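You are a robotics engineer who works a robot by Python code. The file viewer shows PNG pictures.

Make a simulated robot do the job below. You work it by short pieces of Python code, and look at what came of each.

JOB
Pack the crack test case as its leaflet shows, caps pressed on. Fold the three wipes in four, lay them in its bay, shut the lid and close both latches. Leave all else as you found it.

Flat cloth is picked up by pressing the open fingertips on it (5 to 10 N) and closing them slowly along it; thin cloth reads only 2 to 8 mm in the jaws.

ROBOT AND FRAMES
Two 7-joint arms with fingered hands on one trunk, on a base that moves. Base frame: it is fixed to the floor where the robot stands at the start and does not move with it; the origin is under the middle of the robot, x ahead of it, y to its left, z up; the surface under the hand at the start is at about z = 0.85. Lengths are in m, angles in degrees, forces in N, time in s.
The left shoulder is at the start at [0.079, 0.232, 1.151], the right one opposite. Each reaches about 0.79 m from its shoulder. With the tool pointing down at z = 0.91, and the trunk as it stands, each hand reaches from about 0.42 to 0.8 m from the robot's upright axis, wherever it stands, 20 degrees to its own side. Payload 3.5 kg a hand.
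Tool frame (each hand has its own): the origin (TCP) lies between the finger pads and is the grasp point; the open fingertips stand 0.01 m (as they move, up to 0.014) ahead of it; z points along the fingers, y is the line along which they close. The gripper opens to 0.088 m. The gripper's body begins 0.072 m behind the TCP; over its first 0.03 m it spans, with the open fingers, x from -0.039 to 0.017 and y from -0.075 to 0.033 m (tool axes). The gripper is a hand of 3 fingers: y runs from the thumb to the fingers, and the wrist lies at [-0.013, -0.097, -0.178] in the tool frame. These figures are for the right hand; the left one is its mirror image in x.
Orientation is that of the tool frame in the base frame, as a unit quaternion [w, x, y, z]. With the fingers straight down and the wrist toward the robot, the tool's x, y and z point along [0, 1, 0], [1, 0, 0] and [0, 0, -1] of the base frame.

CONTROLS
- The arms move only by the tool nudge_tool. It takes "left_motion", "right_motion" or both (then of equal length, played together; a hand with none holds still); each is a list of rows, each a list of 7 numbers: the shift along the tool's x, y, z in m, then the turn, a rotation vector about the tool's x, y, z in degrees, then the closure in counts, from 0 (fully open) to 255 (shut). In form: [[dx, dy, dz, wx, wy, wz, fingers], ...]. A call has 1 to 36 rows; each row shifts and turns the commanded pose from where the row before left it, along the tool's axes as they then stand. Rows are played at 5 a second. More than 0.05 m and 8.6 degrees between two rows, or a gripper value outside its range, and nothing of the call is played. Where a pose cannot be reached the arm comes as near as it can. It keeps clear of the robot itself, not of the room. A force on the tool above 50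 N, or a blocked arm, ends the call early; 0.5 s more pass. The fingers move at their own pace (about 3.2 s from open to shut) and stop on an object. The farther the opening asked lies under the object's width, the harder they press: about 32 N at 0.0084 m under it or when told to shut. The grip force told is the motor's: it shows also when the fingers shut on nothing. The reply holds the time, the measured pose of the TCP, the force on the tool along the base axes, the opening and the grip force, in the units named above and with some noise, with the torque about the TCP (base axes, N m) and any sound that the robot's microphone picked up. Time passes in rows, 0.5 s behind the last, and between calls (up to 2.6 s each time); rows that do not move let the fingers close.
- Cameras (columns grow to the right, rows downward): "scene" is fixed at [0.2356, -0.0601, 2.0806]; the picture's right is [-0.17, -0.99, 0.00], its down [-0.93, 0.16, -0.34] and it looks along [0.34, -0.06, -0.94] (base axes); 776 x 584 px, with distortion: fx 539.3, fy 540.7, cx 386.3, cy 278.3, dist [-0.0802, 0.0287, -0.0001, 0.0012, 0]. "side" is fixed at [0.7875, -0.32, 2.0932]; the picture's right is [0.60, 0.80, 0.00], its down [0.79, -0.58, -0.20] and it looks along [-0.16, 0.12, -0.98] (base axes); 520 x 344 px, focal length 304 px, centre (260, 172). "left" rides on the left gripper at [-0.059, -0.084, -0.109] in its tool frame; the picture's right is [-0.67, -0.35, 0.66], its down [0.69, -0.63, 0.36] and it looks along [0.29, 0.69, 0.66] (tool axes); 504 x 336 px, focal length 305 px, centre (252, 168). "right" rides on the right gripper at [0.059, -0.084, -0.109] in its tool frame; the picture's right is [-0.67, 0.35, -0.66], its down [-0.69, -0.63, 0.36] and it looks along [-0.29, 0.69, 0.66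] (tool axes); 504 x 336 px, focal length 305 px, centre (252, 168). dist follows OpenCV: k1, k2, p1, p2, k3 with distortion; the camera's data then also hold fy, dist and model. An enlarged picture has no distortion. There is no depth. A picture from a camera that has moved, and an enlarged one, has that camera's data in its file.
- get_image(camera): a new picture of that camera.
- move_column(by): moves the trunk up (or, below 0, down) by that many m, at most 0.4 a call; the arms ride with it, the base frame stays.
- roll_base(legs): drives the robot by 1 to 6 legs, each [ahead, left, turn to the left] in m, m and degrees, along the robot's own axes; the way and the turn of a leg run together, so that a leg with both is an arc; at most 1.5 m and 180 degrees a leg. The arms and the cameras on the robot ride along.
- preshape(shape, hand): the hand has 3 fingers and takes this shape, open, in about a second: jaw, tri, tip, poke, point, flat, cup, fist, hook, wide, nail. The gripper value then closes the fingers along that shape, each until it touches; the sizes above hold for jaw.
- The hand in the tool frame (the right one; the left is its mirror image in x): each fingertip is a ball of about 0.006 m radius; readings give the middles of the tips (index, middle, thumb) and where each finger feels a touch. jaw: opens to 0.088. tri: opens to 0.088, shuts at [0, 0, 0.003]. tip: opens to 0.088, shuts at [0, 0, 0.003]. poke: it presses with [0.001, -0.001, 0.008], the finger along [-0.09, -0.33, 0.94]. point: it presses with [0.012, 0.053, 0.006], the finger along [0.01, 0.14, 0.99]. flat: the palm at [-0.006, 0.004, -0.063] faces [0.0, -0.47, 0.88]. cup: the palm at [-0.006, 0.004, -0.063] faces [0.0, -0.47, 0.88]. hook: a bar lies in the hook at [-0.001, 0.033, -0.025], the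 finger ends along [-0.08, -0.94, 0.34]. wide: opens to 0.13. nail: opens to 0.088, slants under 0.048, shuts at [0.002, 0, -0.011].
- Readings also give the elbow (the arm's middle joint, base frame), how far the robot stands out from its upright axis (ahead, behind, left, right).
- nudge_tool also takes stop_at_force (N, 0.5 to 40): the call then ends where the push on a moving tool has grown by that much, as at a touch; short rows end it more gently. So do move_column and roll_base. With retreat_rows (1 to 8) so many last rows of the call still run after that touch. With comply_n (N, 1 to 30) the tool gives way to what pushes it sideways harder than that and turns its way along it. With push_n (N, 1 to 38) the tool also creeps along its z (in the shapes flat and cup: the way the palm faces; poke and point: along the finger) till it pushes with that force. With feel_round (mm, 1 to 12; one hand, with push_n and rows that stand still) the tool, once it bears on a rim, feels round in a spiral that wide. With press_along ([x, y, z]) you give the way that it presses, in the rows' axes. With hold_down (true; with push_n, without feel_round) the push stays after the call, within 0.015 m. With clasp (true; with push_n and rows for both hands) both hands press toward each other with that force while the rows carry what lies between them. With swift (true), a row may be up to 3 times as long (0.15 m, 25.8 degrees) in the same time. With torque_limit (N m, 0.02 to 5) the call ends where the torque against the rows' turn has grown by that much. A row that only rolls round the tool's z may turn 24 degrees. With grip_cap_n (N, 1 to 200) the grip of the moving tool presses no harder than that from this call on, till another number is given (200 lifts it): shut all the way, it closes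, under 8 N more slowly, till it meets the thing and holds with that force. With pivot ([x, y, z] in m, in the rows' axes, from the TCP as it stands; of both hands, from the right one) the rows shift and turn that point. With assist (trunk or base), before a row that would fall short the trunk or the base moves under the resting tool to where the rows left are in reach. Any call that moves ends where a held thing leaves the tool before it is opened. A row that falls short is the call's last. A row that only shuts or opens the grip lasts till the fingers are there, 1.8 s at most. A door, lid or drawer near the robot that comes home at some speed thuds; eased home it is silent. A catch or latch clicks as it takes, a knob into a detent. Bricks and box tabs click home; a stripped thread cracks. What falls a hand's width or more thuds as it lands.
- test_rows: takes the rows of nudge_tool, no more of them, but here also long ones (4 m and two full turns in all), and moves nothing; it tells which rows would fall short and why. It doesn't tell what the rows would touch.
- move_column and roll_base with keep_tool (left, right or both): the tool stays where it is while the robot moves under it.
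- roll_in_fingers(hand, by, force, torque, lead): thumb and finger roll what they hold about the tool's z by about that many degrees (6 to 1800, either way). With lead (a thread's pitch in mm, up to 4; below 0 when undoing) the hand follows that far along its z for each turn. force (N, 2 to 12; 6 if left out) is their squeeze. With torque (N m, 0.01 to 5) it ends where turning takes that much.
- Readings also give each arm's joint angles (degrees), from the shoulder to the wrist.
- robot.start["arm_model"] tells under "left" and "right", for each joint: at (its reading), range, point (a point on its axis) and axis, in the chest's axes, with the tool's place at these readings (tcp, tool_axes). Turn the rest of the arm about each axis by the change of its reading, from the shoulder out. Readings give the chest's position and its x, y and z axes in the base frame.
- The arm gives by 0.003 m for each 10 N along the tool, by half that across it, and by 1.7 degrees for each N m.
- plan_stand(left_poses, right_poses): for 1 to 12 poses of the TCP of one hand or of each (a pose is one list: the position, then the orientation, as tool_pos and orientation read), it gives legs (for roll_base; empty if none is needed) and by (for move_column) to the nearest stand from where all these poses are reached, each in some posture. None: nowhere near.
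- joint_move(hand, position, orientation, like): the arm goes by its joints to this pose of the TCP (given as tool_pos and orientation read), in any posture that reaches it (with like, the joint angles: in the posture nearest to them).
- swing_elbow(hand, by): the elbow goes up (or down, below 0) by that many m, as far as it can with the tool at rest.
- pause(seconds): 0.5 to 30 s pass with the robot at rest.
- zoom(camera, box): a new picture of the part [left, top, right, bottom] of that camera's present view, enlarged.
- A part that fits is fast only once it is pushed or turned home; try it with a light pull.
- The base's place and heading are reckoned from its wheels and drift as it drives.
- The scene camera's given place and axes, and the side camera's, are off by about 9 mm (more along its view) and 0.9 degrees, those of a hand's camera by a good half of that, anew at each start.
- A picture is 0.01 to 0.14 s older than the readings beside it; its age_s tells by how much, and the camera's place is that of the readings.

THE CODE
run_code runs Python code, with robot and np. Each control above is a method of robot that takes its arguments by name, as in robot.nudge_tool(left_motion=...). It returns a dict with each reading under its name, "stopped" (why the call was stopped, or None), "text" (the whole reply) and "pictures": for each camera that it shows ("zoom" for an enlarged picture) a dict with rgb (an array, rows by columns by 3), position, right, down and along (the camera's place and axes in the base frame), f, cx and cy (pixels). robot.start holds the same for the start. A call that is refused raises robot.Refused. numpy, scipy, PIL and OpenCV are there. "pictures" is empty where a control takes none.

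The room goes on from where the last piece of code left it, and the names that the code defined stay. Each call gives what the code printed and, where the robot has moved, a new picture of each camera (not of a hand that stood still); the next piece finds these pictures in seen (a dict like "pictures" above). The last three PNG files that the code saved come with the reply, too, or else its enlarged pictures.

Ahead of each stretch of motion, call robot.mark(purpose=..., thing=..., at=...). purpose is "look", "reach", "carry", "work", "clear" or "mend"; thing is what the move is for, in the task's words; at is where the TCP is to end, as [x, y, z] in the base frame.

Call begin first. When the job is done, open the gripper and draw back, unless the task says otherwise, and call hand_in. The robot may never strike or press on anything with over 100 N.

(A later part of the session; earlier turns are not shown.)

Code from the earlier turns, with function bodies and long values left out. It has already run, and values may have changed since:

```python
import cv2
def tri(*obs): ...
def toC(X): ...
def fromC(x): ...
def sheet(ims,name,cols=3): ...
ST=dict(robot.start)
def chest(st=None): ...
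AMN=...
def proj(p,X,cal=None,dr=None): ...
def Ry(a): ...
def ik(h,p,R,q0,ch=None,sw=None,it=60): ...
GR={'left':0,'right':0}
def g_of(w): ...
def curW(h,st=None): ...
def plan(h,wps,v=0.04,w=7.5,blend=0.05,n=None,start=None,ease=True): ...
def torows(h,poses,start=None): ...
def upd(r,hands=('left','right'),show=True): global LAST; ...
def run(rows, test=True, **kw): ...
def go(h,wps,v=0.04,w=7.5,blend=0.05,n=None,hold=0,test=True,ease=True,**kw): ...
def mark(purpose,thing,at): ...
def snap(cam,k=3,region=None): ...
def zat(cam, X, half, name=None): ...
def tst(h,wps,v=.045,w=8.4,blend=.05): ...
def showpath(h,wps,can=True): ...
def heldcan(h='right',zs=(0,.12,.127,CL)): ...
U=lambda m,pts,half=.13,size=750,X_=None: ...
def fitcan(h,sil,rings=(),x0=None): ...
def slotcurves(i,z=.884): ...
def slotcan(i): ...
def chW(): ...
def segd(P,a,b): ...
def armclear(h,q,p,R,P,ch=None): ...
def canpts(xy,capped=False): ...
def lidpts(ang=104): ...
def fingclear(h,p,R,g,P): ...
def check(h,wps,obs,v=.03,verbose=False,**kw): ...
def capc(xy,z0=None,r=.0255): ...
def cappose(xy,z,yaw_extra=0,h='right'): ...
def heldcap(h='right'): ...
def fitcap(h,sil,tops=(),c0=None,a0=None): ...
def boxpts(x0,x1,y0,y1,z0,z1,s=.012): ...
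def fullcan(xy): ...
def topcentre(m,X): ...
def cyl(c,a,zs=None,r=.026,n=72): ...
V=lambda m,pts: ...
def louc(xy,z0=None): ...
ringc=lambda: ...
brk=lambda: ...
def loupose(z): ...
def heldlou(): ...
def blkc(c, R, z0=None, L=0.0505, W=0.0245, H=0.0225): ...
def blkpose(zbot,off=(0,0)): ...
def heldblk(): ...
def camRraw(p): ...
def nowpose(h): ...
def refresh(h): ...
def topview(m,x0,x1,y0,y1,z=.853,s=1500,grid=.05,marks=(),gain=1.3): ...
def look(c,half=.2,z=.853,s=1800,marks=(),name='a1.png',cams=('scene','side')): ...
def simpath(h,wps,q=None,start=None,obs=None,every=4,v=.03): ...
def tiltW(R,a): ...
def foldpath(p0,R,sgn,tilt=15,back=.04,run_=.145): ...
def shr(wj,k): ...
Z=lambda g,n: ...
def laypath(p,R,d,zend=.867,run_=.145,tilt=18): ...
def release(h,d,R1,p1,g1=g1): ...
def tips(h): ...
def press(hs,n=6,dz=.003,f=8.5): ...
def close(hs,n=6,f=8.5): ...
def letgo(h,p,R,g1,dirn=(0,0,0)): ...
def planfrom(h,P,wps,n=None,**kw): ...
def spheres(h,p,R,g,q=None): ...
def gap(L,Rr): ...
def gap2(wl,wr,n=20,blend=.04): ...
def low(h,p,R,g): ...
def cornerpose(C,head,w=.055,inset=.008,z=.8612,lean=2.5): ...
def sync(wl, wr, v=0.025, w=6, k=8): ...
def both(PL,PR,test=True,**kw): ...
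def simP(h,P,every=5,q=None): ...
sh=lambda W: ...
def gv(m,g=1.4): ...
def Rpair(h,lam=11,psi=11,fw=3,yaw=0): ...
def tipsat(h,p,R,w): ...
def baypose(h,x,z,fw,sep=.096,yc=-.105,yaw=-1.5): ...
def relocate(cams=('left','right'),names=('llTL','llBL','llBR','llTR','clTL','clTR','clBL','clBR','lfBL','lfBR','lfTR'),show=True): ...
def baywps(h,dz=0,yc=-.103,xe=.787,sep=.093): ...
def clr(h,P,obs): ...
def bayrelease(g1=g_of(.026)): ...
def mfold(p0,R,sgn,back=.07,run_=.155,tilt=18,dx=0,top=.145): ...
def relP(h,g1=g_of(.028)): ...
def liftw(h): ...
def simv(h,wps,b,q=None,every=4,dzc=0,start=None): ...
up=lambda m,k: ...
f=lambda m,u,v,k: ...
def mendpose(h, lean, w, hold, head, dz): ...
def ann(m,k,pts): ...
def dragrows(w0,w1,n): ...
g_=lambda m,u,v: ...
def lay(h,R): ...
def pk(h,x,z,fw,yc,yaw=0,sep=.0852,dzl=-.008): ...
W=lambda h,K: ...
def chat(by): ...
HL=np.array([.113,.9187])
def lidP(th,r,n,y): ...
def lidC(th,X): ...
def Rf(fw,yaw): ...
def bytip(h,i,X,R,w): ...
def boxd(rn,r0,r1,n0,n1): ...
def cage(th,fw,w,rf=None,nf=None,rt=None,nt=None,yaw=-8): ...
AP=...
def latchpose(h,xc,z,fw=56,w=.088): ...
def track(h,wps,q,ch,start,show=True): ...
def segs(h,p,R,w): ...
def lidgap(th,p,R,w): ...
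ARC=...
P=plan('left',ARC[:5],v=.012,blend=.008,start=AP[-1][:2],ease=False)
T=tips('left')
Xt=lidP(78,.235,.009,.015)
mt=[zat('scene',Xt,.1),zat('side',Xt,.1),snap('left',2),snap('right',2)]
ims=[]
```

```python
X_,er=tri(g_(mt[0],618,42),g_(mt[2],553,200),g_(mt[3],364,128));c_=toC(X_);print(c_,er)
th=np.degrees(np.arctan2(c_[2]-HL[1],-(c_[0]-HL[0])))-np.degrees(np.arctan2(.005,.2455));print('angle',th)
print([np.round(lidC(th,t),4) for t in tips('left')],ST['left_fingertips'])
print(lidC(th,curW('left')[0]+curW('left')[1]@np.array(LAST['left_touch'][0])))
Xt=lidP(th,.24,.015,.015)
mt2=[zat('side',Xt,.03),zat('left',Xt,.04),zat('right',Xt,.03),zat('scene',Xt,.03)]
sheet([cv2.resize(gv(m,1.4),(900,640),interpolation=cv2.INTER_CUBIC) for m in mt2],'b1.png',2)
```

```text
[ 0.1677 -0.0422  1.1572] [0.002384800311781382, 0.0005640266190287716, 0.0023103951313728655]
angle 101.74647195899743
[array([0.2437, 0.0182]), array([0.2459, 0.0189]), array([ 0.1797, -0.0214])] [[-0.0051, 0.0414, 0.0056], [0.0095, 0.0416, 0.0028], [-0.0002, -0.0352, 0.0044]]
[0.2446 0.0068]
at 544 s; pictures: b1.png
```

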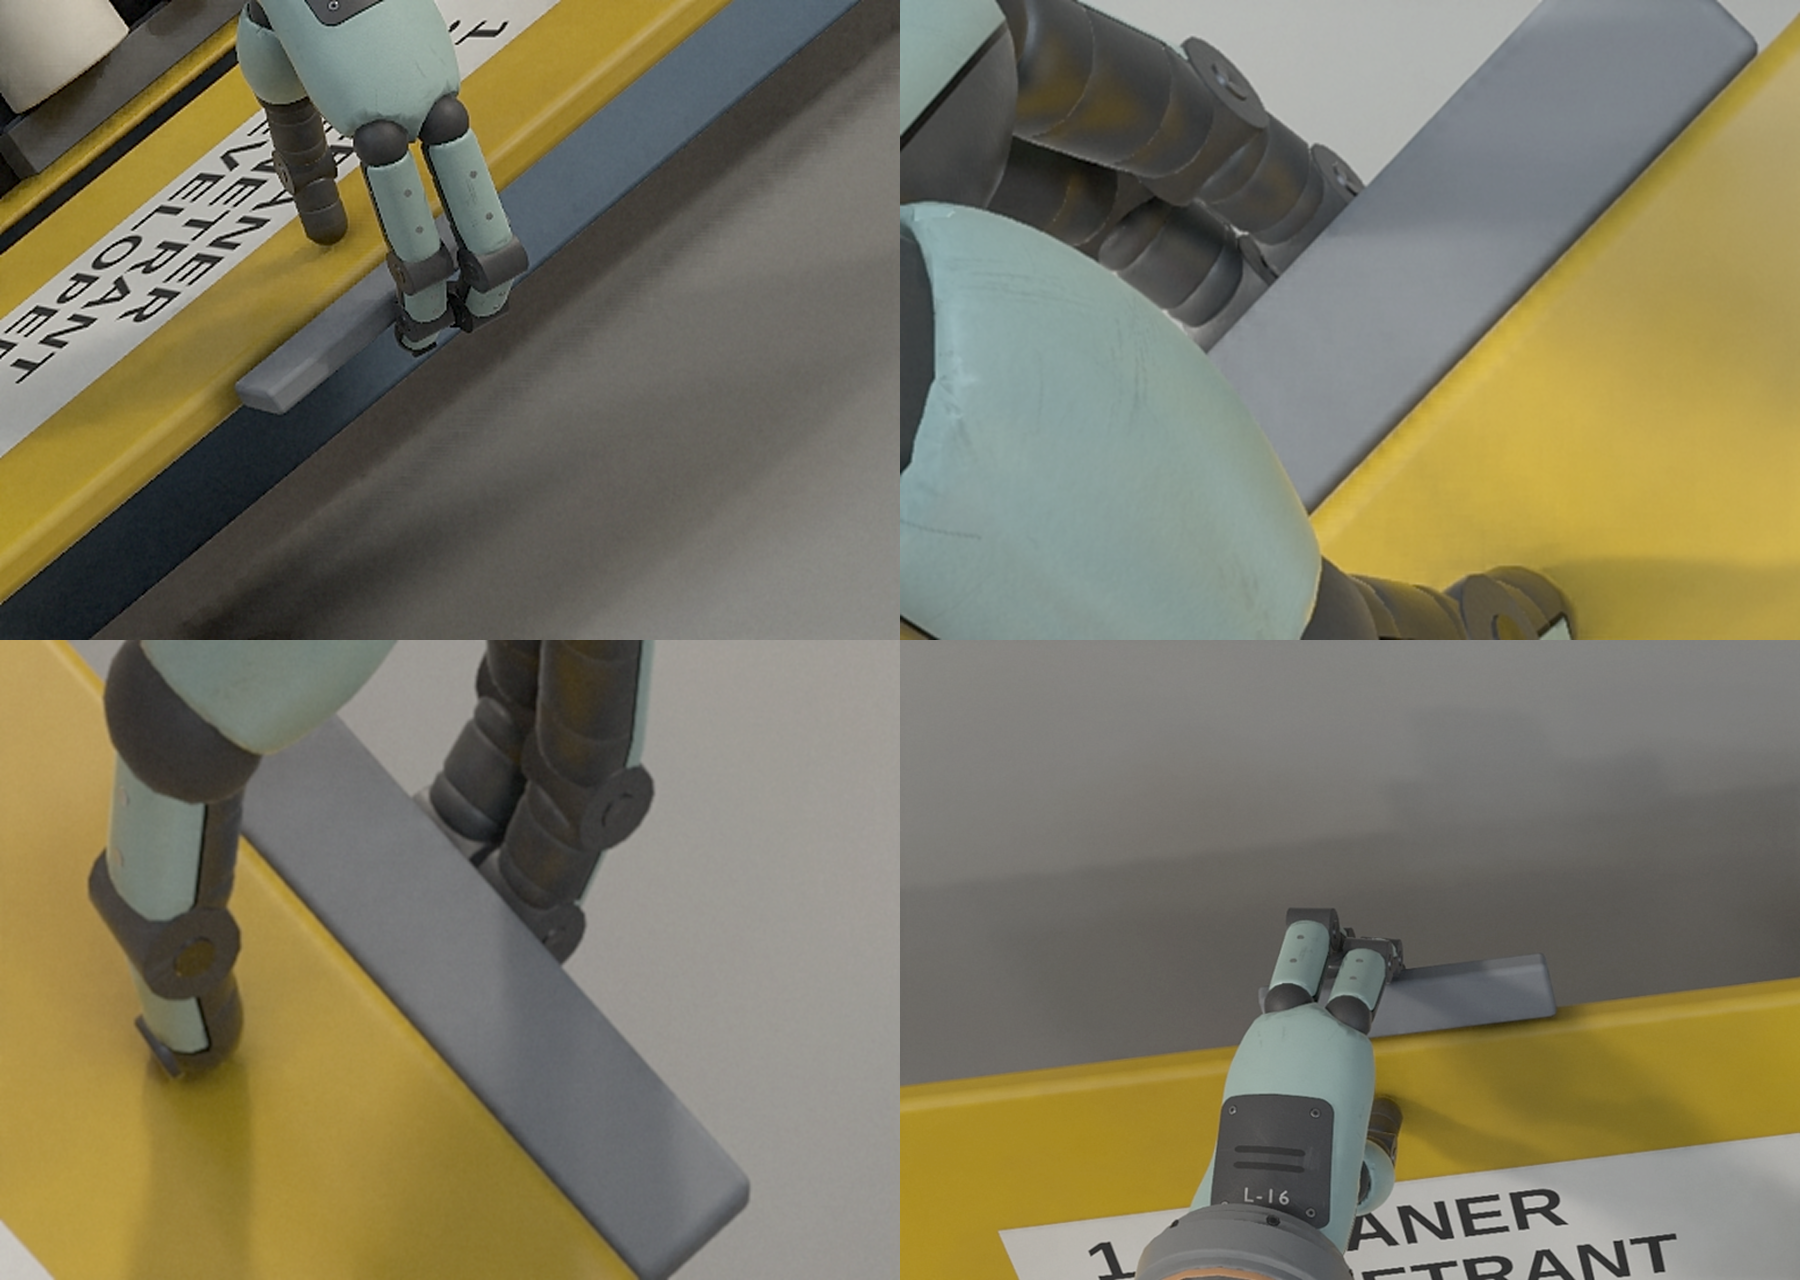

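```python
GR['left']=g_of(.066)
HK=[cage(101.3,44,.066,rf=.2475,nf=.029,yaw=-12),cage(101.3,40,.054,rf=.241,nf=.028,yaw=-12),cage(101.3,39,.046,rf=.2335,nf=.0255,yaw=-12)]
A2=[cage(97,41,.046,rf=.2335,nf=.0225,yaw=-12),cage(89,48,.046,rf=.2335,nf=.0225,yaw=-11),cage(80,56,.046,rf=.2335,nf=.0225,yaw=-10)]
print(tst('left',HK+A2,v=.01,blend=.004));simP('left',plan('left',HK+A2,v=.01,blend=.004),2)
```

```text
101.3 44 0.066 TCP [0.994 0.053 1.131] f [0.248 0.029] t [ 0.184 -0.015] gap f/t [0.0064, 0.008] wrist [0.809 0.111 1.191]
101.3 40 0.054 TCP [0.994 0.052 1.131] f [0.241 0.028] t [ 0.19  -0.013] gap f/t [0.0048, 0.006] wrist [0.814 0.109 1.205]
101.3 39 0.046 TCP [0.993 0.052 1.127] f [0.233 0.026] t [ 0.189 -0.011] gap f/t [0.0018, 0.0044] wrist [0.814 0.108 1.204]
97 41 0.046 TCP [0.974 0.052 1.131] f [0.234 0.023] t [ 0.19  -0.016] gap f/t [-0.0005, 0.0092] wrist [0.792 0.109 1.202]
89 48 0.046 TCP [0.944 0.052 1.133] f [0.234 0.022] t [ 0.191 -0.017] gap f/t [-0.0002, 0.0101] wrist [0.754 0.108 1.18 ]
80 56 0.046 TCP [0.91  0.052 1.13 ] f [0.234 0.022] t [ 0.192 -0.018] gap f/t [0.0002, 0.011] wrist [0.715 0.105 1.149]
[13] every row is in reach
l 1 [0.994 0.053 1.131] [112.  31. -52.  22.  77. -30.  10.] e0.000 elb [0.53 0.15 1.12]
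l 3 [0.994 0.052 1.13 ] [118.  25. -68.   6. 107. -32.  -6.] e0.014 elb [0.53 0.11 1.13]
l 5 [0.988 0.052 1.128] [119.  24. -70.   4. 110. -33.  -7.] e0.000 elb [0.53 0.11 1.13]
l 7 [0.969 0.052 1.131] [110.   3.  60.  44.   1. -56. -18.] e0.000 elb [0.53 0.07 1.07]
l 9 [0.949 0.052 1.133] [106.  -4.  60.  59.   5. -60. -21.] e0.000 elb [0.52 0.04 1.04]
l 11 [0.93  0.052 1.132] [102.  -9.  60.  70.   9. -60. -25.] e0.000 elb [0.51 0.02 1.02]
l 13 [0.913 0.052 1.131] [ 99. -13.  59.  78.  13. -60. -28.] e0.000 elb [0.5  0.01 1.  ]
l 14 [0.91  0.052 1.13 ] [ 99. -14.  59.  80.  14. -60. -29.] e0.000 elb [0.5  0.   0.99]
at 544 s; pictures: scene, left, side
```

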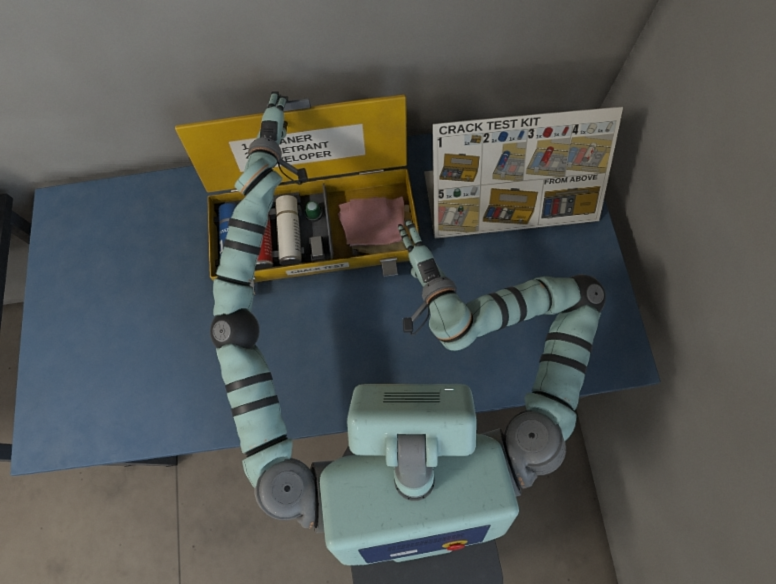

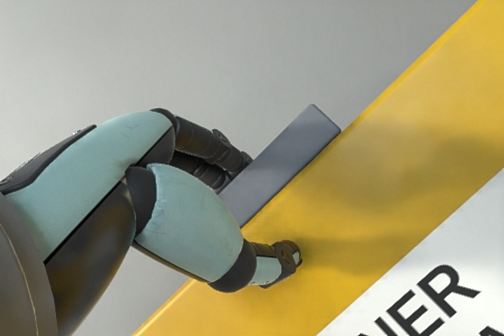

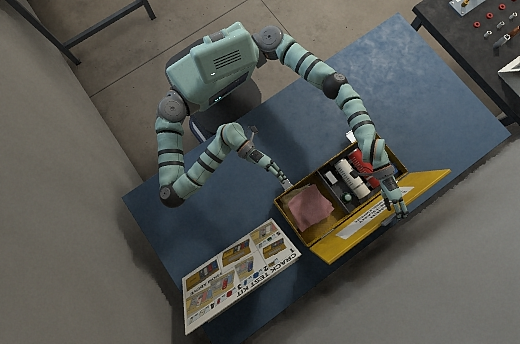

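```python
print(LAST['text'])
from PIL import Image
a=robot.get_image(camera='scene')['pictures']['scene']['rgb']
b=robot.get_image(camera='left')['pictures']['left']['rgb']
c=robot.get_image(camera='right')['pictures']['right']['rgb']
Image.fromarray(a).resize((1552,1168),Image.LANCZOS).save('a1.png')
Image.fromarray(np.hstack([b,c])).resize((1814,605),Image.LANCZOS).save('a2.png')
```

```text
time: 543.2
left_tool_pos: [0.9794, 0.0393, 1.1275]
left_orientation: [0.311, 0.724, 0.567, 0.24]
left_ft_force: [4.0, -2.4, 2.9]
left_moment: [0.21, 0.03, 0.32]
left_opening: 0.0783
left_grip_force: 8.2
left_shape: jaw
left_fingertips: [[-0.0051, 0.0414, 0.0056], [0.0095, 0.0416, 0.0028], [-0.0002, -0.0352, 0.0044]]
left_touch: [[-0.0062, 0.0361, -0.0046], -, -]
left_joint angles: [107.0, 38.4, -54.3, 41.3, 60.2, -31.7, 33.6]
left_elbow: [0.529, 0.193, 1.1001]
right_tool_pos: [0.649, -0.1683, 1.075]
right_orientation: [0.249, 0.595, 0.706, 0.292]
right_ft_force: [-1.0, 0.8, -0.4]
right_moment: [0.23, -0.09, 0.0]
right_opening: 0.0822
right_grip_force: 0.0
right_shape: jaw
right_fingertips: [[0.0051, 0.0449, 0.0043], [-0.0091, 0.0504, 0.0039], [-0.0005, -0.0502, 0.001]]
right_joint angles: [91.5, 57.2, -47.6, 137.7, 60.0, -114.4, 114.1]
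right_elbow: [0.48, -0.489, 1.059]
left joints allow a turn about the tool's z of: [0.0, -50.0]
trunk travel left (down, up): [-0.132, 0.322]
robot x, y, heading: [0.1178, -0.0864, -1.0]
stands out: [0.9, 0.26, 0.36, 0.47]
chest position: [0.1724, -0.0886, 1.0468]
chest axes: [[0.9615, -0.0128, -0.2744], [0.0133, 0.9999, 0.0002], [0.2744, -0.0038, 0.9616]]
stopped in row 6 (left hand): the held thing left the tool; the commanded pose is now the measured one
at 544 s; pictures: a1.png, a2.png
```

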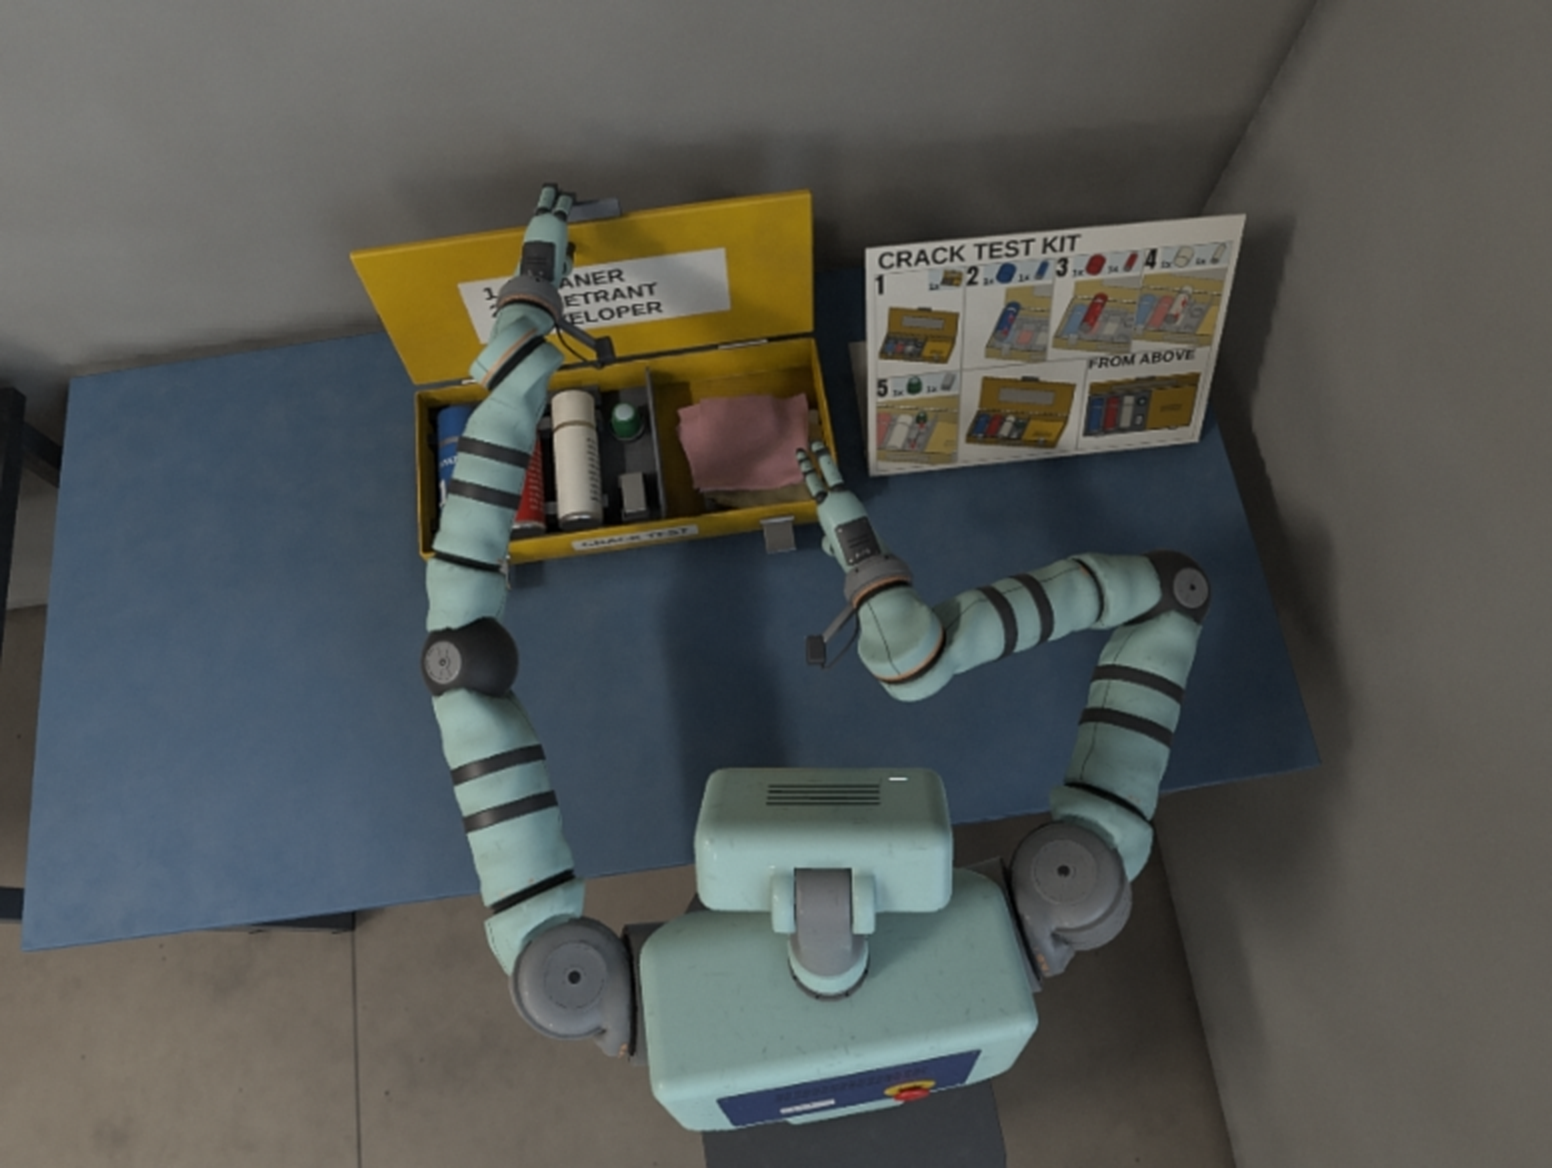

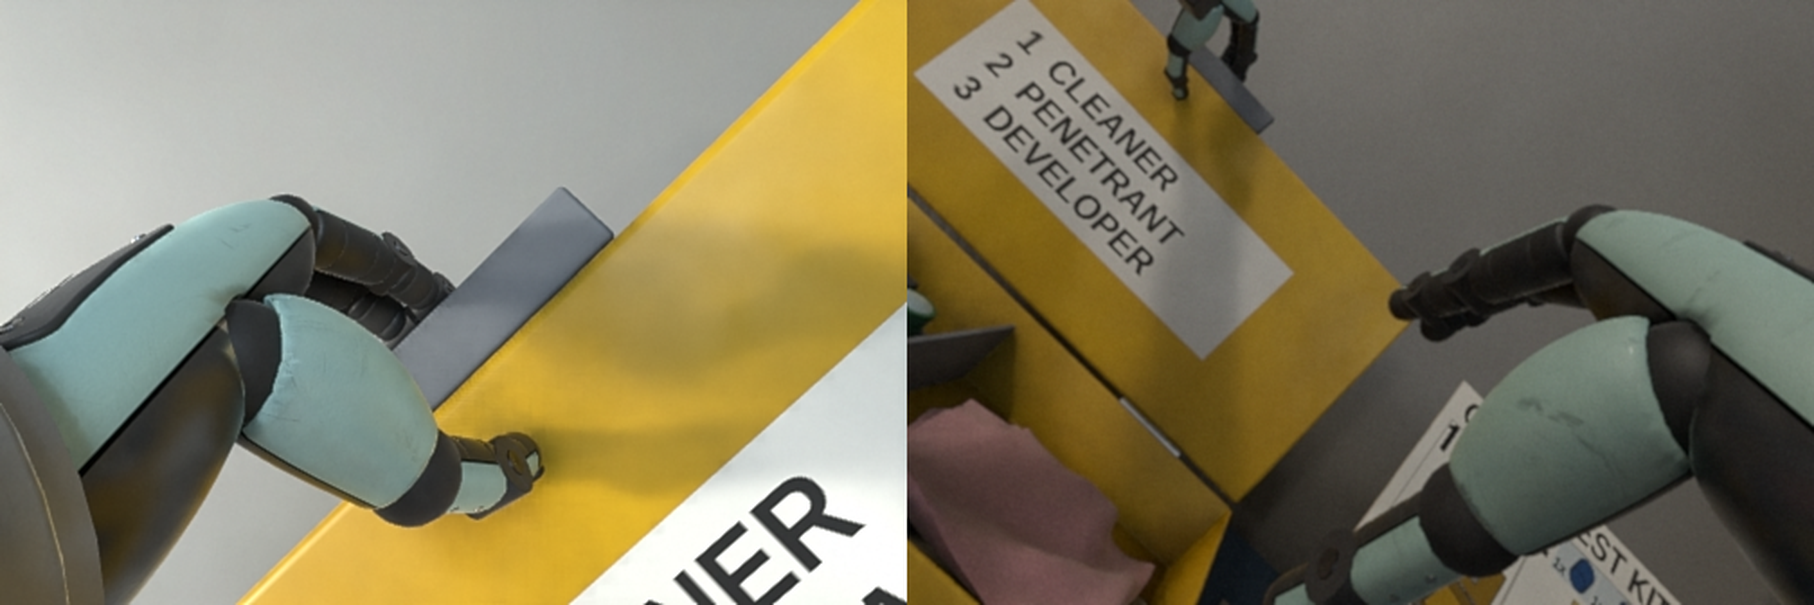

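```python
def showp(L):
    for p,R,g in L:
        z=R[:,2];print(np.round(p,3),'fw %.0f'%np.degrees(np.arcsin(np.hypot(z[0],z[1]))),'g',round(g))
print('HK');showp(HK);print('A2');showp(A2);print('ARC');showp(ARC)
print(np.round(chat(-.13)[0],4),np.round(chat(-.13)[1],3))
print(np.round(curW('left')[0],4), tips('left'), [np.round(lidC(100.5,t),4) for t in tips('left')])
ql=np.array(ST['left_joint angles']);qr=np.array(ST['right_joint angles'])
```

```text
HK
[0.994 0.053 1.131] fw 44 g 64
[0.994 0.052 1.131] fw 40 g 99
[0.993 0.052 1.127] fw 39 g 122
A2
[0.974 0.052 1.131] fw 41 g 122
[0.944 0.052 1.133] fw 48 g 122
[0.91  0.052 1.13 ] fw 56 g 122
ARC
[0.996 0.053 1.12 ] fw 49 g 46
[0.984 0.052 1.126] fw 47 g 87
[0.964 0.052 1.134] fw 44 g 122
[0.937 0.052 1.141] fw 41 g 151
[0.902 0.052 1.142] fw 40 g 174
[0.853 0.053 1.131] fw 41 g 188
[0.826 0.052 1.12 ] fw 43 g 191
[0.797 0.053 1.102] fw 44 g 191
[0.761 0.054 1.066] fw 47 g 191
[0.735 0.054 1.022] fw 51 g 180
[0.722 0.055 0.975] fw 54 g 168
[0.719 0.055 0.951] fw 56 g 162
[0.719 0.055 0.932] fw 57 g 156
[ 0.1795 -0.0864  1.0433] [[ 0.959  0.     0.283]
 [-0.     1.     0.   ]
 [-0.283 -0.     0.959]]
[0.9833 0.0517 1.1275] [[1.0139 0.0394 1.1536]
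 [1.0154 0.0541 1.1556]
 [0.9626 0.0562 1.099 ]] [array([0.2432, 0.0235]), array([0.2454, 0.0242]), array([ 0.1802, -0.0175])]
at 544 s; pictures: none, as the robot has not moved
```

```python
c0=chest()
def chrel(by): return (c0[0]+np.array([-by*.42,0,by*1.09]),c0[1]@Ry(-by*81))
for by in (0,-.03,-.05,-.07):
    ch=chrel(by);print('by',by,np.round(ch[0],3))
    pl,Rl=curW('left');pr,Rr=curW('right')
    q=ql.copy();q2=qr.copy()
    for k in range(1,6):
        q,ep,er,pts=ik('left',pl,Rl,q,chrel(by*k/5));q2,ep2,er2,pts2=ik('right',pr,Rr,q2,chrel(by*k/5))
    print('  left',np.round(q),np.round(pts[3],2),'right',np.round(q2),np.round(pts2[3],2),round(ep2,4),round(er2,1))
    q=track('left',HK,q,ch,(pl,Rl))
    q=track('left',A2,q,ch,HK[-1][:2])
    q=track('left',ARC[6:],q,ch,A2[-1][:2])
print(AMN['left']['rng'].T,AMN['right']['rng'].T)
```

```text
by 0 [ 0.172 -0.089  1.047]
  left [107.  38. -54.  37.  63. -30.  29.] [0.53 0.19 1.1 ] right [  91.   56.  -48.  136.   57. -111.  112.] [ 0.48 -0.48  1.06] 0.0 0.0
left [0.993 0.052 1.127] [117.  26. -74.   8. 112. -33.  -4.] elb [0.53 0.12 1.13] lowest elbow 1.126 flex 8 10 err 0.0208
left [0.91  0.052 1.13 ] [ 94. -10.  51.  79.  16. -60. -23.] elb [0.5  0.02 0.98] lowest elbow 0.980 flex 2 79 err 0.0319
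left [0.719 0.055 0.932] [ 33. -22.  14. 126.  26. -56. -17.] elb [0.3  0.03 0.77] lowest elbow 0.773 flex 82 129 err 0.0001
by -0.03 [ 0.185 -0.089  1.014]
  left [112.  40. -53.  41.  64. -35.  31.] [0.54 0.2  1.08] right [  98.   57.  -44.  135.   66. -116.  112.] [ 0.5  -0.48  1.04] 0.0 0.0
left [0.993 0.052 1.127] [122.  32. -74.  16. 103. -36.   7.] elb [0.54 0.14 1.11] lowest elbow 1.100 flex 12 23 err 0.0122
left [0.91  0.052 1.13 ] [116.  62. -79.  81.  30. -40.  94.] elb [0.5  0.29 1.11] lowest elbow 1.111 flex 17 81 err 0.0001
left [0.719 0.055 0.932] [ 95.  74. -89. 133.   8. -89. 136.] elb [0.46 0.36 1.04] lowest elbow 1.040 flex 84 134 err 0.0000
by -0.05 [ 0.193 -0.089  0.992]
  left [115.  42. -53.  42.  65. -39.  31.] [0.55 0.2  1.07] right [ 103.   57.  -42.  135.   72. -119.  113.] [ 0.51 -0.47  1.03] 0.0 0.0
left [0.993 0.052 1.127] [126.  32. -73.  15. 104. -39.   7.] elb [0.54 0.13 1.1 ] lowest elbow 1.087 flex 12 25 err 0.0092
left [0.91  0.052 1.13 ] [122.  63. -82.  82.  34. -41.  92.] elb [0.5  0.29 1.1 ] lowest elbow 1.104 flex 19 82 err 0.0001
left [0.719 0.055 0.932] [103.  77. -91. 136.  12. -90. 137.] elb [0.46 0.37 1.04] lowest elbow 1.040 flex 84 137 err 0.0000
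by -0.07 [ 0.202 -0.089  0.97 ]
  left [119.  42. -52.  42.  67. -42.  31.] [0.55 0.2  1.06] right [ 107.   58.  -40.  134.   77. -122.  114.] [ 0.52 -0.47  1.03] 0.0 0.0
left [0.993 0.052 1.127] [130.  33. -73.  15. 104. -42.   9.] elb [0.55 0.14 1.09] lowest elbow 1.076 flex 12 25 err 0.0094
left [0.91  0.052 1.13 ] [127.  64. -83.  82.  39. -41.  89.] elb [0.5  0.29 1.09] lowest elbow 1.095 flex 18 82 err 0.0001
left [0.719 0.055 0.932] [110.  79. -93. 139.  17. -90. 137.] elb [0.46 0.37 1.04] lowest elbow 1.036 flex 84 139 err 0.0000
[[ -66.  -23. -147.    2. -164. -164. -172.]
 [ 170.  147.  147.  144.  164.  164.  172.]] [[ -66.  -23. -147.    2. -164. -164. -172.]
 [ 170.  147.  147.  144.  164.  164.  172.]]
at 544 s; pictures: none, as the robot has not moved
```

```python
c0=chW()
pl,Rl=curW('left')
print(ik('left',pl,Rl,ql,c0)[0].round(), ql)
for fw,w,rf,nf in [(47,.056,.235,.0235),(47,.052,.234,.0235),(45,.052,.234,.0235),(45,.048,.234,.0235),(43,.048,.234,.0235),(49,.056,.234,.0235)]:
    P=cage(100.5,fw,w,rf=rf,nf=nf,yaw=-10.5)
    q=track('left',[P],ql.copy(),c0,(pl,Rl))
```

```text
[107.  37. -54.  39.  61. -31.  32.] [107.   38.4 -54.3  41.3  60.2 -31.7  33.6]
100.5 47 0.056 TCP [0.987 0.052 1.123] f [0.235 0.023] t [ 0.178 -0.013] gap f/t [-0.0032, 0.006] wrist [0.798 0.105 1.173]
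left [0.987 0.052 1.123] [107.  36. -55.  38.  57. -30.  35.] elb [0.54 0.19 1.1 ] lowest elbow 1.096 flex 38 39 err 0.0000
100.5 47 0.052 TCP [0.989 0.051 1.123] f [0.234 0.024] t [ 0.18  -0.011] gap f/t [-0.0027, 0.0039] wrist [0.799 0.105 1.174]
left [0.989 0.051 1.123] [107.  36. -55.  37.  58. -29.  34.] elb [0.54 0.19 1.1 ] lowest elbow 1.097 flex 37 39 err 0.0000
100.5 45 0.052 TCP [0.988 0.051 1.124] f [0.234 0.024] t [ 0.181 -0.012] gap f/t [-0.0023, 0.0057] wrist [0.8   0.105 1.181]
left [0.988 0.051 1.124] [109.  35. -55.  35.  63. -31.  30.] elb [0.54 0.18 1.1 ] lowest elbow 1.100 flex 35 38 err 0.0001
100.5 45 0.048 TCP [0.989 0.051 1.125] f [0.234 0.024] t [ 0.185 -0.01 ] gap f/t [-0.0015, 0.0035] wrist [0.802 0.104 1.183]
left [0.989 0.051 1.125] [109.  35. -55.  33.  64. -31.  28.] elb [0.54 0.18 1.1 ] lowest elbow 1.101 flex 33 38 err 0.0001
100.5 43 0.048 TCP [0.989 0.051 1.126] f [0.234 0.024] t [ 0.186 -0.012] gap f/t [-0.001, 0.0052] wrist [0.803 0.104 1.19 ]
left [0.989 0.051 1.126] [111.  33. -54.  30.  68. -33.  24.] elb [0.54 0.17 1.11] lowest elbow 1.102 flex 30 37 err 0.0000
100.5 49 0.056 TCP [0.988 0.051 1.121] f [0.234 0.023] t [ 0.175 -0.011] gap f/t [-0.0043, 0.004] wrist [0.797 0.105 1.164]
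left [0.988 0.051 1.121] [106.  37. -54.  40.  52. -28.  39.] elb [0.54 0.2  1.09] lowest elbow 1.090 flex 40 40 err 0.0000
at 544 s; pictures: none, as the robot has not moved
```

```python
H1=[cage(100.5,45,.062,rf=.2405,nf=.0255,yaw=-11),cage(100.5,43,.048,rf=.2335,nf=.0245,yaw=-10.5)]
H2=[cage(96,43,.044,rf=.2335,nf=.0235,yaw=-10),cage(88,42.5,.037,rf=.234,nf=.023,yaw=-9),cage(78,42,.030,rf=.234,nf=.0225,yaw=-8)]
q=track('left',H1,ql.copy(),c0,(pl,Rl))
q=track('left',H2,q,c0,H1[-1][:2])
q=track('left',ARC[5:],q,c0,H2[-1][:2])
for P in ARC[4:]:
    w=.088*(1-P[2]/255);T=tipsat('left',P[0],P[1],w)
    c=toC(T[2]);d=np.array([c[0]-HL[0],c[2]-HL[1]]);r=np.linalg.norm(d);a=np.degrees(np.arctan2(d[1],-d[0]))
    c=toC((T[0]+T[1])/2);d=np.array([c[0]-HL[0],c[2]-HL[1]]);r2=np.linalg.norm(d);a2=np.degrees(np.arctan2(d[1],-d[0]))
    print(np.round(P[0],3),'w %.3f thumb r %.3f ang %.1f finger r %.3f ang %.1f'%(w,r,a,r2,a2))
print(GR)
```

```text
100.5 45 0.062 TCP [0.988 0.052 1.126] f [0.24  0.026] t [ 0.18  -0.016] gap f/t [0.0003, 0.0092] wrist [0.801 0.107 1.184]
100.5 43 0.048 TCP [0.989 0.051 1.126] f [0.233 0.025] t [ 0.185 -0.011] gap f/t [-0.0002, 0.0042] wrist [0.804 0.104 1.19 ]
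96 43 0.044 TCP [0.972 0.051 1.132] f [0.234 0.023] t [ 0.191 -0.013] gap f/t [0.0007, 0.0063] wrist [0.786 0.103 1.196]
88 42.5 0.037 TCP [0.941 0.051 1.139] f [0.234 0.023] t [ 0.202 -0.014] gap f/t [0.0024, 0.0074] wrist [0.755 0.099 1.205]
78 42 0.03 TCP [0.902 0.052 1.14 ] f [0.234 0.022] t [ 0.213 -0.014] gap f/t [0.002, 0.0071] wrist [0.716 0.096 1.208]
left [0.989 0.051 1.126] [111.  33. -54.  29.  69. -33.  23.] elb [0.54 0.17 1.11] lowest elbow 1.104 flex 29 35 err 0.0000
left [0.902 0.052 1.14 ] [104.  51. -54.  74.  55. -57.  63.] elb [0.51 0.27 1.1 ] lowest elbow 1.101 flex 33 74 err 0.0000
left [0.719 0.055 0.932] [ 61.  63. -57. 128.  -2. -78. 113.] elb [0.42 0.37 0.96] lowest elbow 0.955 flex 76 130 err 0.0001
[0.902 0.052 1.142] w 0.028 thumb r 0.216 ang 74.5 finger r 0.235 ang 83.4
[0.853 0.053 1.131] w 0.023 thumb r 0.225 ang 62.3 finger r 0.235 ang 70.6
[0.826 0.052 1.12 ] w 0.022 thumb r 0.229 ang 55.0 finger r 0.236 ang 63.2
[0.797 0.053 1.102] w 0.022 thumb r 0.233 ang 46.8 finger r 0.236 ang 55.1
[0.761 0.054 1.066] w 0.022 thumb r 0.236 ang 34.3 finger r 0.233 ang 42.6
[0.735 0.054 1.022] w 0.026 thumb r 0.238 ang 21.3 finger r 0.229 ang 30.4
[0.722 0.055 0.975] w 0.030 thumb r 0.238 ang 9.0 finger r 0.222 ang 18.7
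[0.719 0.055 0.951] w 0.032 thumb r 0.238 ang 3.0 finger r 0.219 ang 13.0
[0.719 0.055 0.932] w 0.034 thumb r 0.238 ang -1.9 finger r 0.215 ang 8.2
{'left': 64, 'right': 0}
at 544 s; pictures: none, as the robot has not moved
```

```python
mark('work','lid',H2[-1][0])
P1=plan('left',H1,v=.004,w=1.2,blend=.003,n=5,ease=False)
g0=GR['left'];GR['left']=H1[-1][2]
P2=plan('left',H2,v=.006,w=2,blend=.02,start=H1[-1][:2],ease=True);GR['left']=g0
rows=torows('left',P1+P2);rows+=[[0,0,0,0,0,0,rows[-1][6]]]*2
print(len(rows))
r=run({'left':rows},stop_at_force=12)
print(ST['left_touch'],ST['left_fingertips'])
```

```text
24
t 549.7 stopped: None
  left pos [0.9008 0.0523 1.14  ] F [1.2, -3.9, -0.1] M [0.27, -0.23, 0.52] open 0.0312 grip 0.1 q [102.6, 51.9, -52.5, 75.4, 54.3, -58.0, 63.3] elb [0.507, 0.264, 1.1]
  >> left joints allow a turn about the tool's z of: [70.0, -90.0]
[[-0.0062, 0.0361, -0.0046], None, None] [[-0.0051, 0.0217, 0.0032], [0.0091, 0.0209, 0.003], [-0.0003, -0.0225, 0.0016]]
at 550 s; pictures: scene, left, side
```

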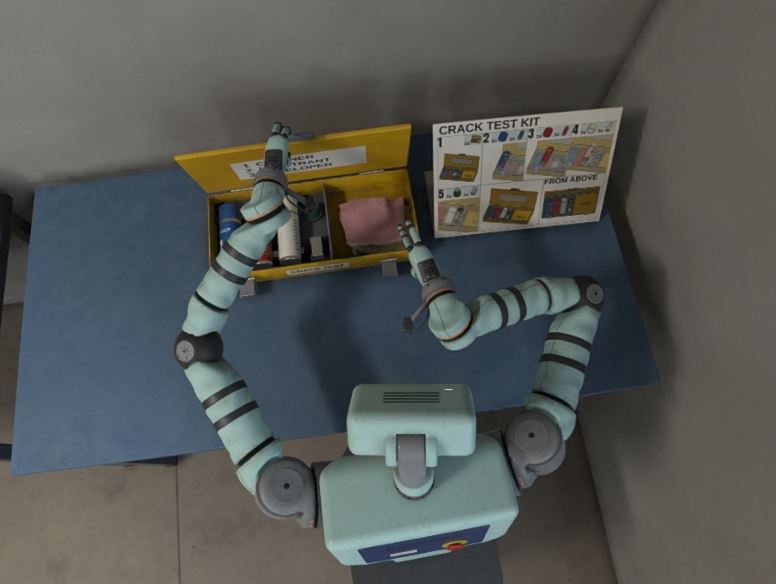

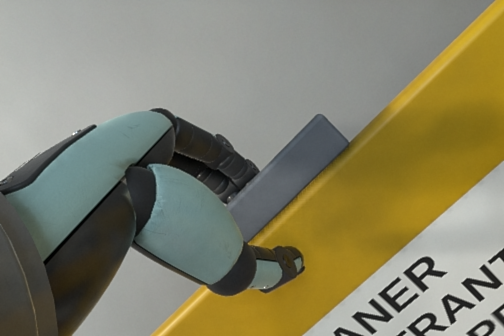

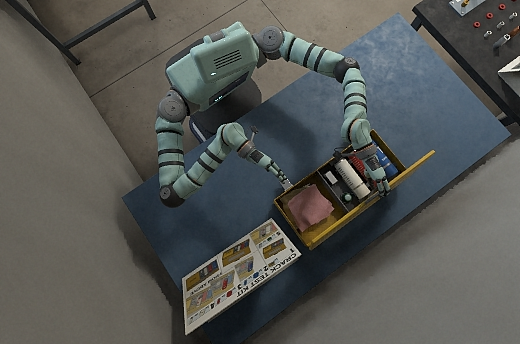

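```python
print(r['text'])
from PIL import ImageDraw
def ov(m,th,extra=()):
    im=Image.fromarray(m['rgb']).convert('RGB');d=ImageDraw.Draw(im)
    def poly(P,col):
        uv=[tuple(proj(m,x)) for x in P];d.line(uv+[uv[0]],fill=col,width=1)
    poly([lidP(th,0,0,-.25),lidP(th,.2245,0,-.25),lidP(th,.2245,0,.25),lidP(th,0,0,.25)],(255,0,0))
    poly([lidP(th,.2245,.005,-.044),lidP(th,.2455,.005,-.044),lidP(th,.2455,.005,.044),lidP(th,.2245,.005,.044)],(0,255,0))
    poly([fromC([-.11,-.25,.918]),fromC([-.11,.25,.918]),fromC([.11,.25,.918]),fromC([.11,-.25,.918])],(0,255,255))
    return im
ms=[zat('scene',fromC([0,0,1.0]),.27),zat('side',fromC([0,0,1.0]),.3)]
ml=snap('left',2);mr=snap('right',2)
ims=[ov(m,78) for m in ms+[ml,mr]]
print([i.size for i in ims])
W=Image.new('RGB',(1900,1330))
for k,i in enumerate(ims): W.paste(i.resize((950,int(950*i.size[1]/i.size[0])),Image.LANCZOS),((k%2)*950,(k//2)*700))
W.save('a1.png')
```

```text
time: 549.7
left_tool_pos: [0.8969, 0.0409, 1.14]
left_orientation: [0.278, 0.716, 0.598, 0.23]
left_ft_force: [1.2, -3.9, -0.1]
left_mean force: [1.09, -4.0, -0.04]
left_moment: [0.27, -0.23, 0.52]
left_opening: 0.0312
left_grip_force: 0.1
left_shape: jaw
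left_fingertips: [[-0.0051, 0.0217, 0.0032], [0.0091, 0.0209, 0.003], [-0.0003, -0.0225, 0.0016]]
left_joint angles: [102.6, 51.9, -52.5, 75.4, 54.3, -58.0, 63.3]
left_elbow: [0.507, 0.264, 1.1]
right_tool_pos: [0.649, -0.168, 1.0748]
right_orientation: [0.249, 0.595, 0.706, 0.291]
right_ft_force: [-1.1, 0.4, -0.7]
right_mean force: [-1.28, 0.15, -0.57]
right_moment: [0.24, -0.25, -0.12]
right_opening: 0.0822
right_grip_force: 0.0
right_shape: jaw
right_fingertips: [[0.0051, 0.0449, 0.0043], [-0.0091, 0.0504, 0.0039], [-0.0005, -0.0502, 0.001]]
right_joint angles: [91.3, 57.2, -47.6, 137.6, 59.8, -114.2, 114.0]
right_elbow: [0.48, -0.489, 1.059]
left joints allow a turn about the tool's z of: [70.0, -90.0]
trunk travel left (down, up): [-0.132, 0.322]
robot x, y, heading: [0.1178, -0.0864, -1.0]
stands out: [0.81, 0.26, 0.43, 0.47]
chest position: [0.1719, -0.0884, 1.0473]
chest axes: [[0.9618, -0.0128, -0.2734], [0.0133, 0.9999, 0.0], [0.2734, -0.0036, 0.9619]]
[(776, 584), (520, 344), (1008, 672), (1008, 672)]
at 550 s; pictures: a1.png
```

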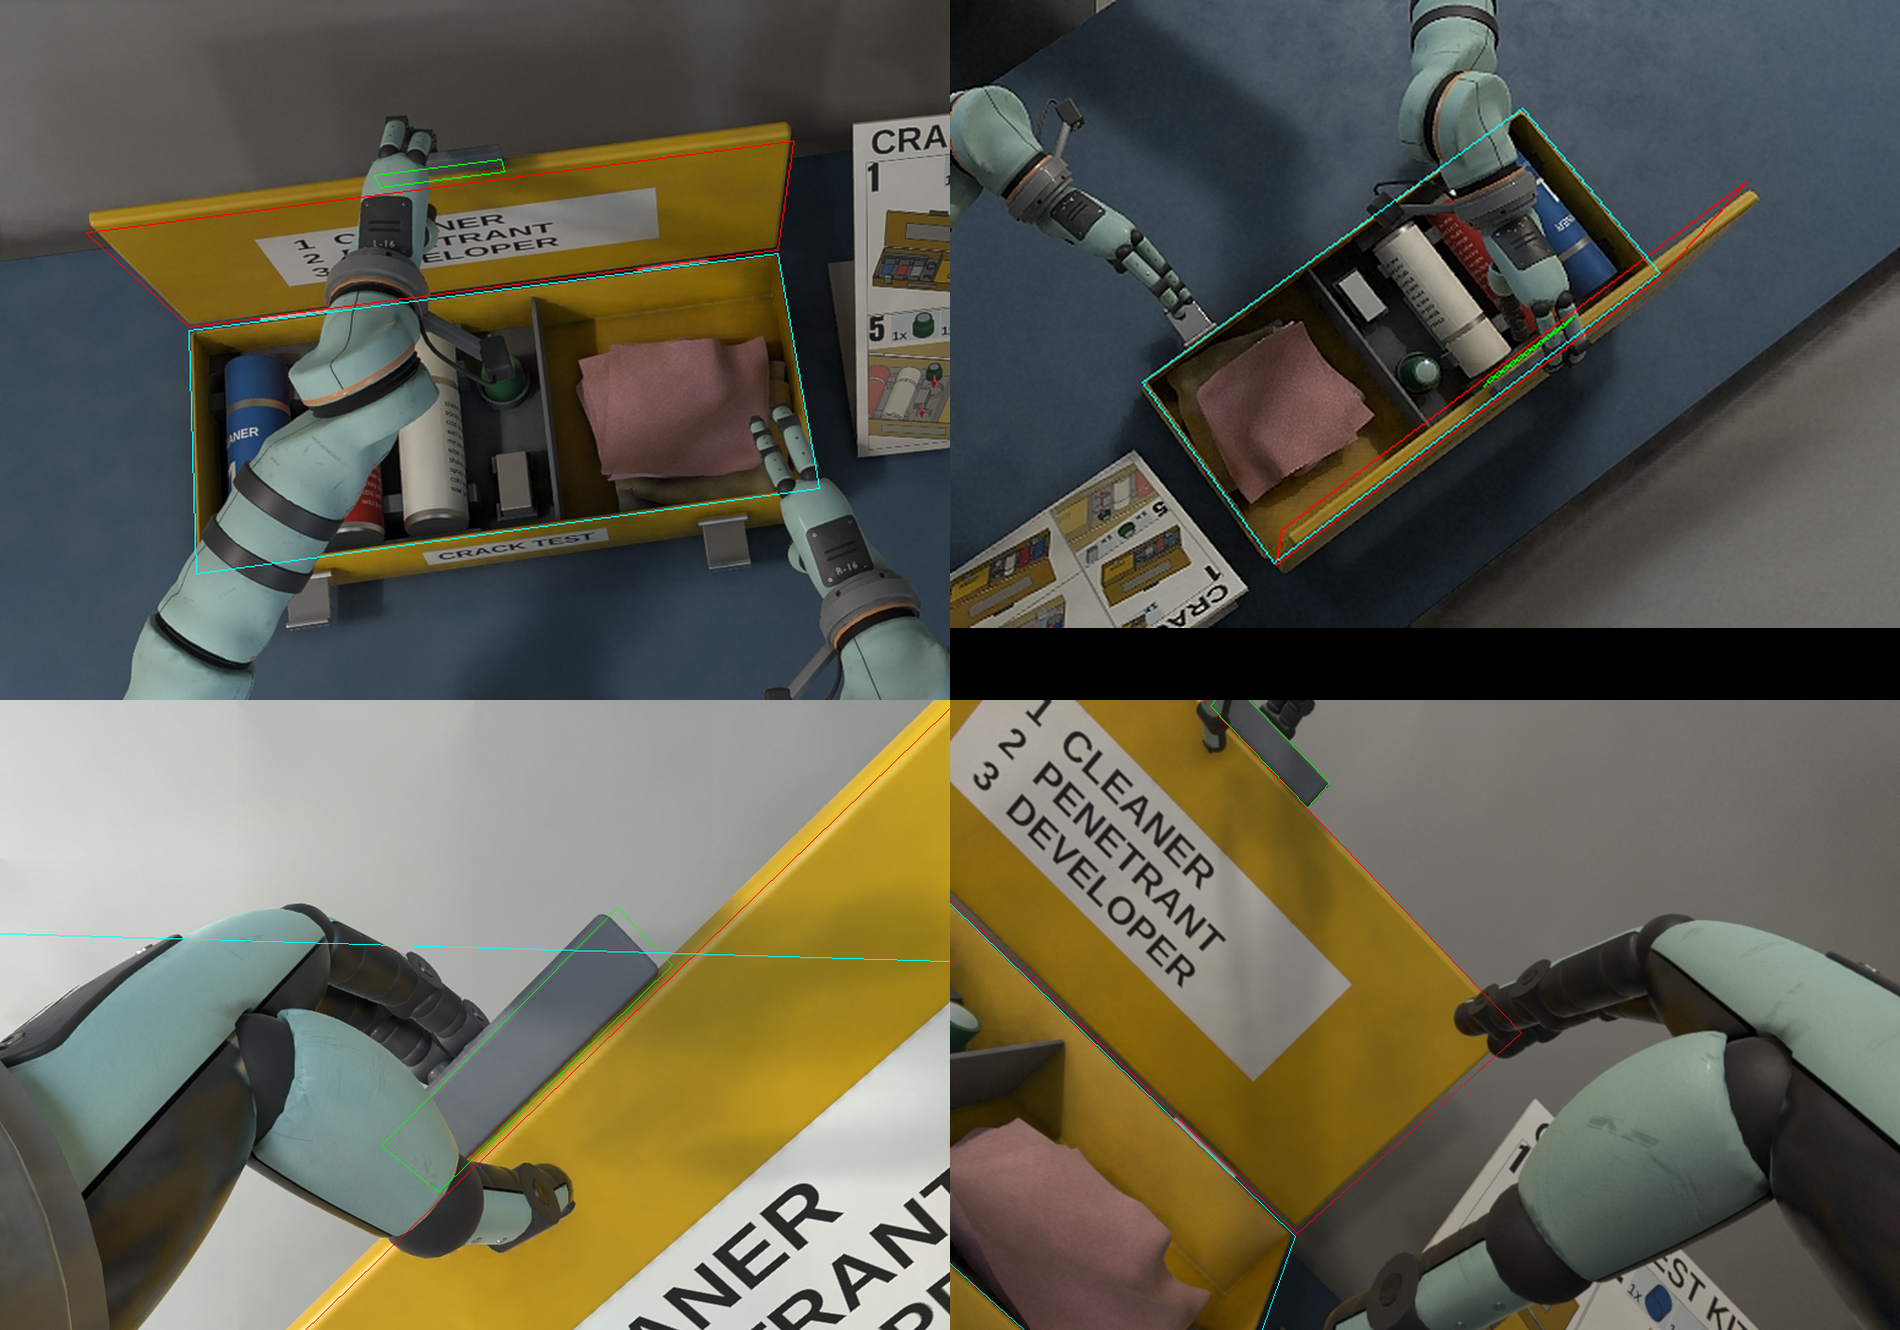

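```python
ql=np.array(ST['left_joint angles']);qr=np.array(ST['right_joint angles'])
c0=chW();pl,Rl=curW('left');pr,Rr=curW('right')
for by in (0,.08,.13):
    ch=chrel(by);print('--- by',by,np.round(ch[0],3))
    q=ql.copy();q2=qr.copy()
    for k in range(1,6):
        q,ep,er,pts=ik('left',pl,Rl,q,chrel(by*k/5));q2,ep2,er2,pts2=ik('right',pr,Rr,q2,chrel(by*k/5))
    print('  left',np.round(q),np.round(pts[3],2),'right',np.round(q2),np.round(pts2[3],2),round(ep2,4),round(er2,1))
    q=track('left',ARC[5:],q,ch,(pl,Rl))
    LL=[latchpose('left',-.19,.885),latchpose('left',-.148,.878),latchpose('left',-.15,.905),latchpose('left',-.125,.925)]
    RR_=[latchpose('right',-.19,.885),latchpose('right',-.148,.878),latchpose('right',-.15,.905),latchpose('right',-.125,.925)]
    q=track('left',[(ARC[-1][0]+[-.06,0,.01],ARC[-1][1],0)]+LL[:2],q,ch,ARC[-1][:2])
    q=track('left',LL[2:],q,ch,LL[1][:2])
    q2=track('right',RR_[:1],q2,ch,(pr,Rr))
    q2=track('right',RR_[1:],q2,ch,RR_[0][:2])
```

```text
--- by 0 [ 0.178 -0.087  1.047]
  left [103.  51. -53.  74.  54. -57.  63.] [0.51 0.27 1.1 ] right [  91.   57.  -48.  137.   59. -113.  113.] [ 0.49 -0.48  1.06] 0.0 0.0
left [0.719 0.055 0.932] [ 60.  62. -56. 128.  -2. -77. 112.] elb [0.42 0.37 0.95] lowest elbow 0.951 flex 81 130 err 0.0000
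left [0.715 0.206 0.921] [ 45.  90. -49. 124. -25. -49. 135.] elb [0.32 0.44 1.04] lowest elbow 0.948 flex 124 141 err 0.0001
left [0.738 0.205 0.968] [ 53.  92. -48. 122. -15. -44. 128.] elb [0.33 0.44 1.06] lowest elbow 1.039 flex 122 126 err 0.0000
right [ 0.664 -0.122  0.928] [  75.   45.  -73.  131.   11. -112.  124.] elb [ 0.49 -0.45  0.95] lowest elbow 0.948 flex 131 138 err 0.0000
right [ 0.729 -0.124  0.968] [ 85.  48. -71. 121.  15. -98. 122.] elb [ 0.5  -0.45  1.  ] lowest elbow 0.957 flex 121 127 err 0.0000
--- by 0.08 [ 0.144 -0.087  1.134]
  left [ 89.  45. -57.  69.  41. -45.  66.] [0.48 0.26 1.15] right [ 76.  55. -60. 133.  35. -99. 113.] [ 0.45 -0.49  1.1 ] 0.0 0.0
left [0.719 0.055 0.932] [ 44.  50. -55. 111. -23. -62. 112.] elb [0.37 0.34 0.97] lowest elbow 0.973 flex 75 117 err 0.0000
left [0.715 0.206 0.921] [ 33.  71. -48. 108. -44. -42. 135.] elb [0.3  0.42 1.03] lowest elbow 0.970 flex 108 124 err 0.0001
left [0.738 0.205 0.968] [ 40.  74. -48. 108. -34. -39. 129.] elb [0.32 0.42 1.06] lowest elbow 1.036 flex 108 111 err 0.0000
right [ 0.664 -0.122  0.928] [ 62.  39. -79. 115.  -7. -97. 127.] elb [ 0.44 -0.45  1.  ] lowest elbow 0.997 flex 115 132 err 0.0000
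right [ 0.729 -0.124  0.968] [ 71.  41. -77. 107.  -2. -87. 125.] elb [ 0.46 -0.44  1.04] lowest elbow 1.003 flex 107 111 err 0.0000
--- by 0.13 [ 0.123 -0.087  1.189]
  left [ 82.  39. -59.  61.  32. -37.  68.] [0.47 0.24 1.18] right [ 68.  52. -68. 126.  22. -91. 114.] [ 0.42 -0.49  1.14] 0.0 0.0
left [0.719 0.055 0.932] [ 35.  41. -52.  98. -39. -52. 115.] elb [0.33 0.31 0.99] lowest elbow 0.990 flex 68 107 err 0.0000
left [0.715 0.206 0.921] [ 27.  59. -45.  94. -61. -34. 141.] elb [0.28 0.39 1.04] lowest elbow 0.986 flex 94 112 err 0.0001
left [0.738 0.205 0.968] [ 33.  62. -45.  96. -49. -32. 132.] elb [0.3  0.4  1.06] lowest elbow 1.037 flex 95 98 err 0.0000
right [ 0.664 -0.122  0.928] [ 55.  35. -82. 103. -16. -90. 132.] elb [ 0.41 -0.43  1.03] lowest elbow 1.032 flex 103 125 err 0.0000
right [ 0.729 -0.124  0.968] [ 64.  35. -80.  95. -11. -81. 130.] elb [ 0.43 -0.42  1.07] lowest elbow 1.037 flex 94 98 err 0.0000
at 550 s; pictures: none, as the robot has not moved
```

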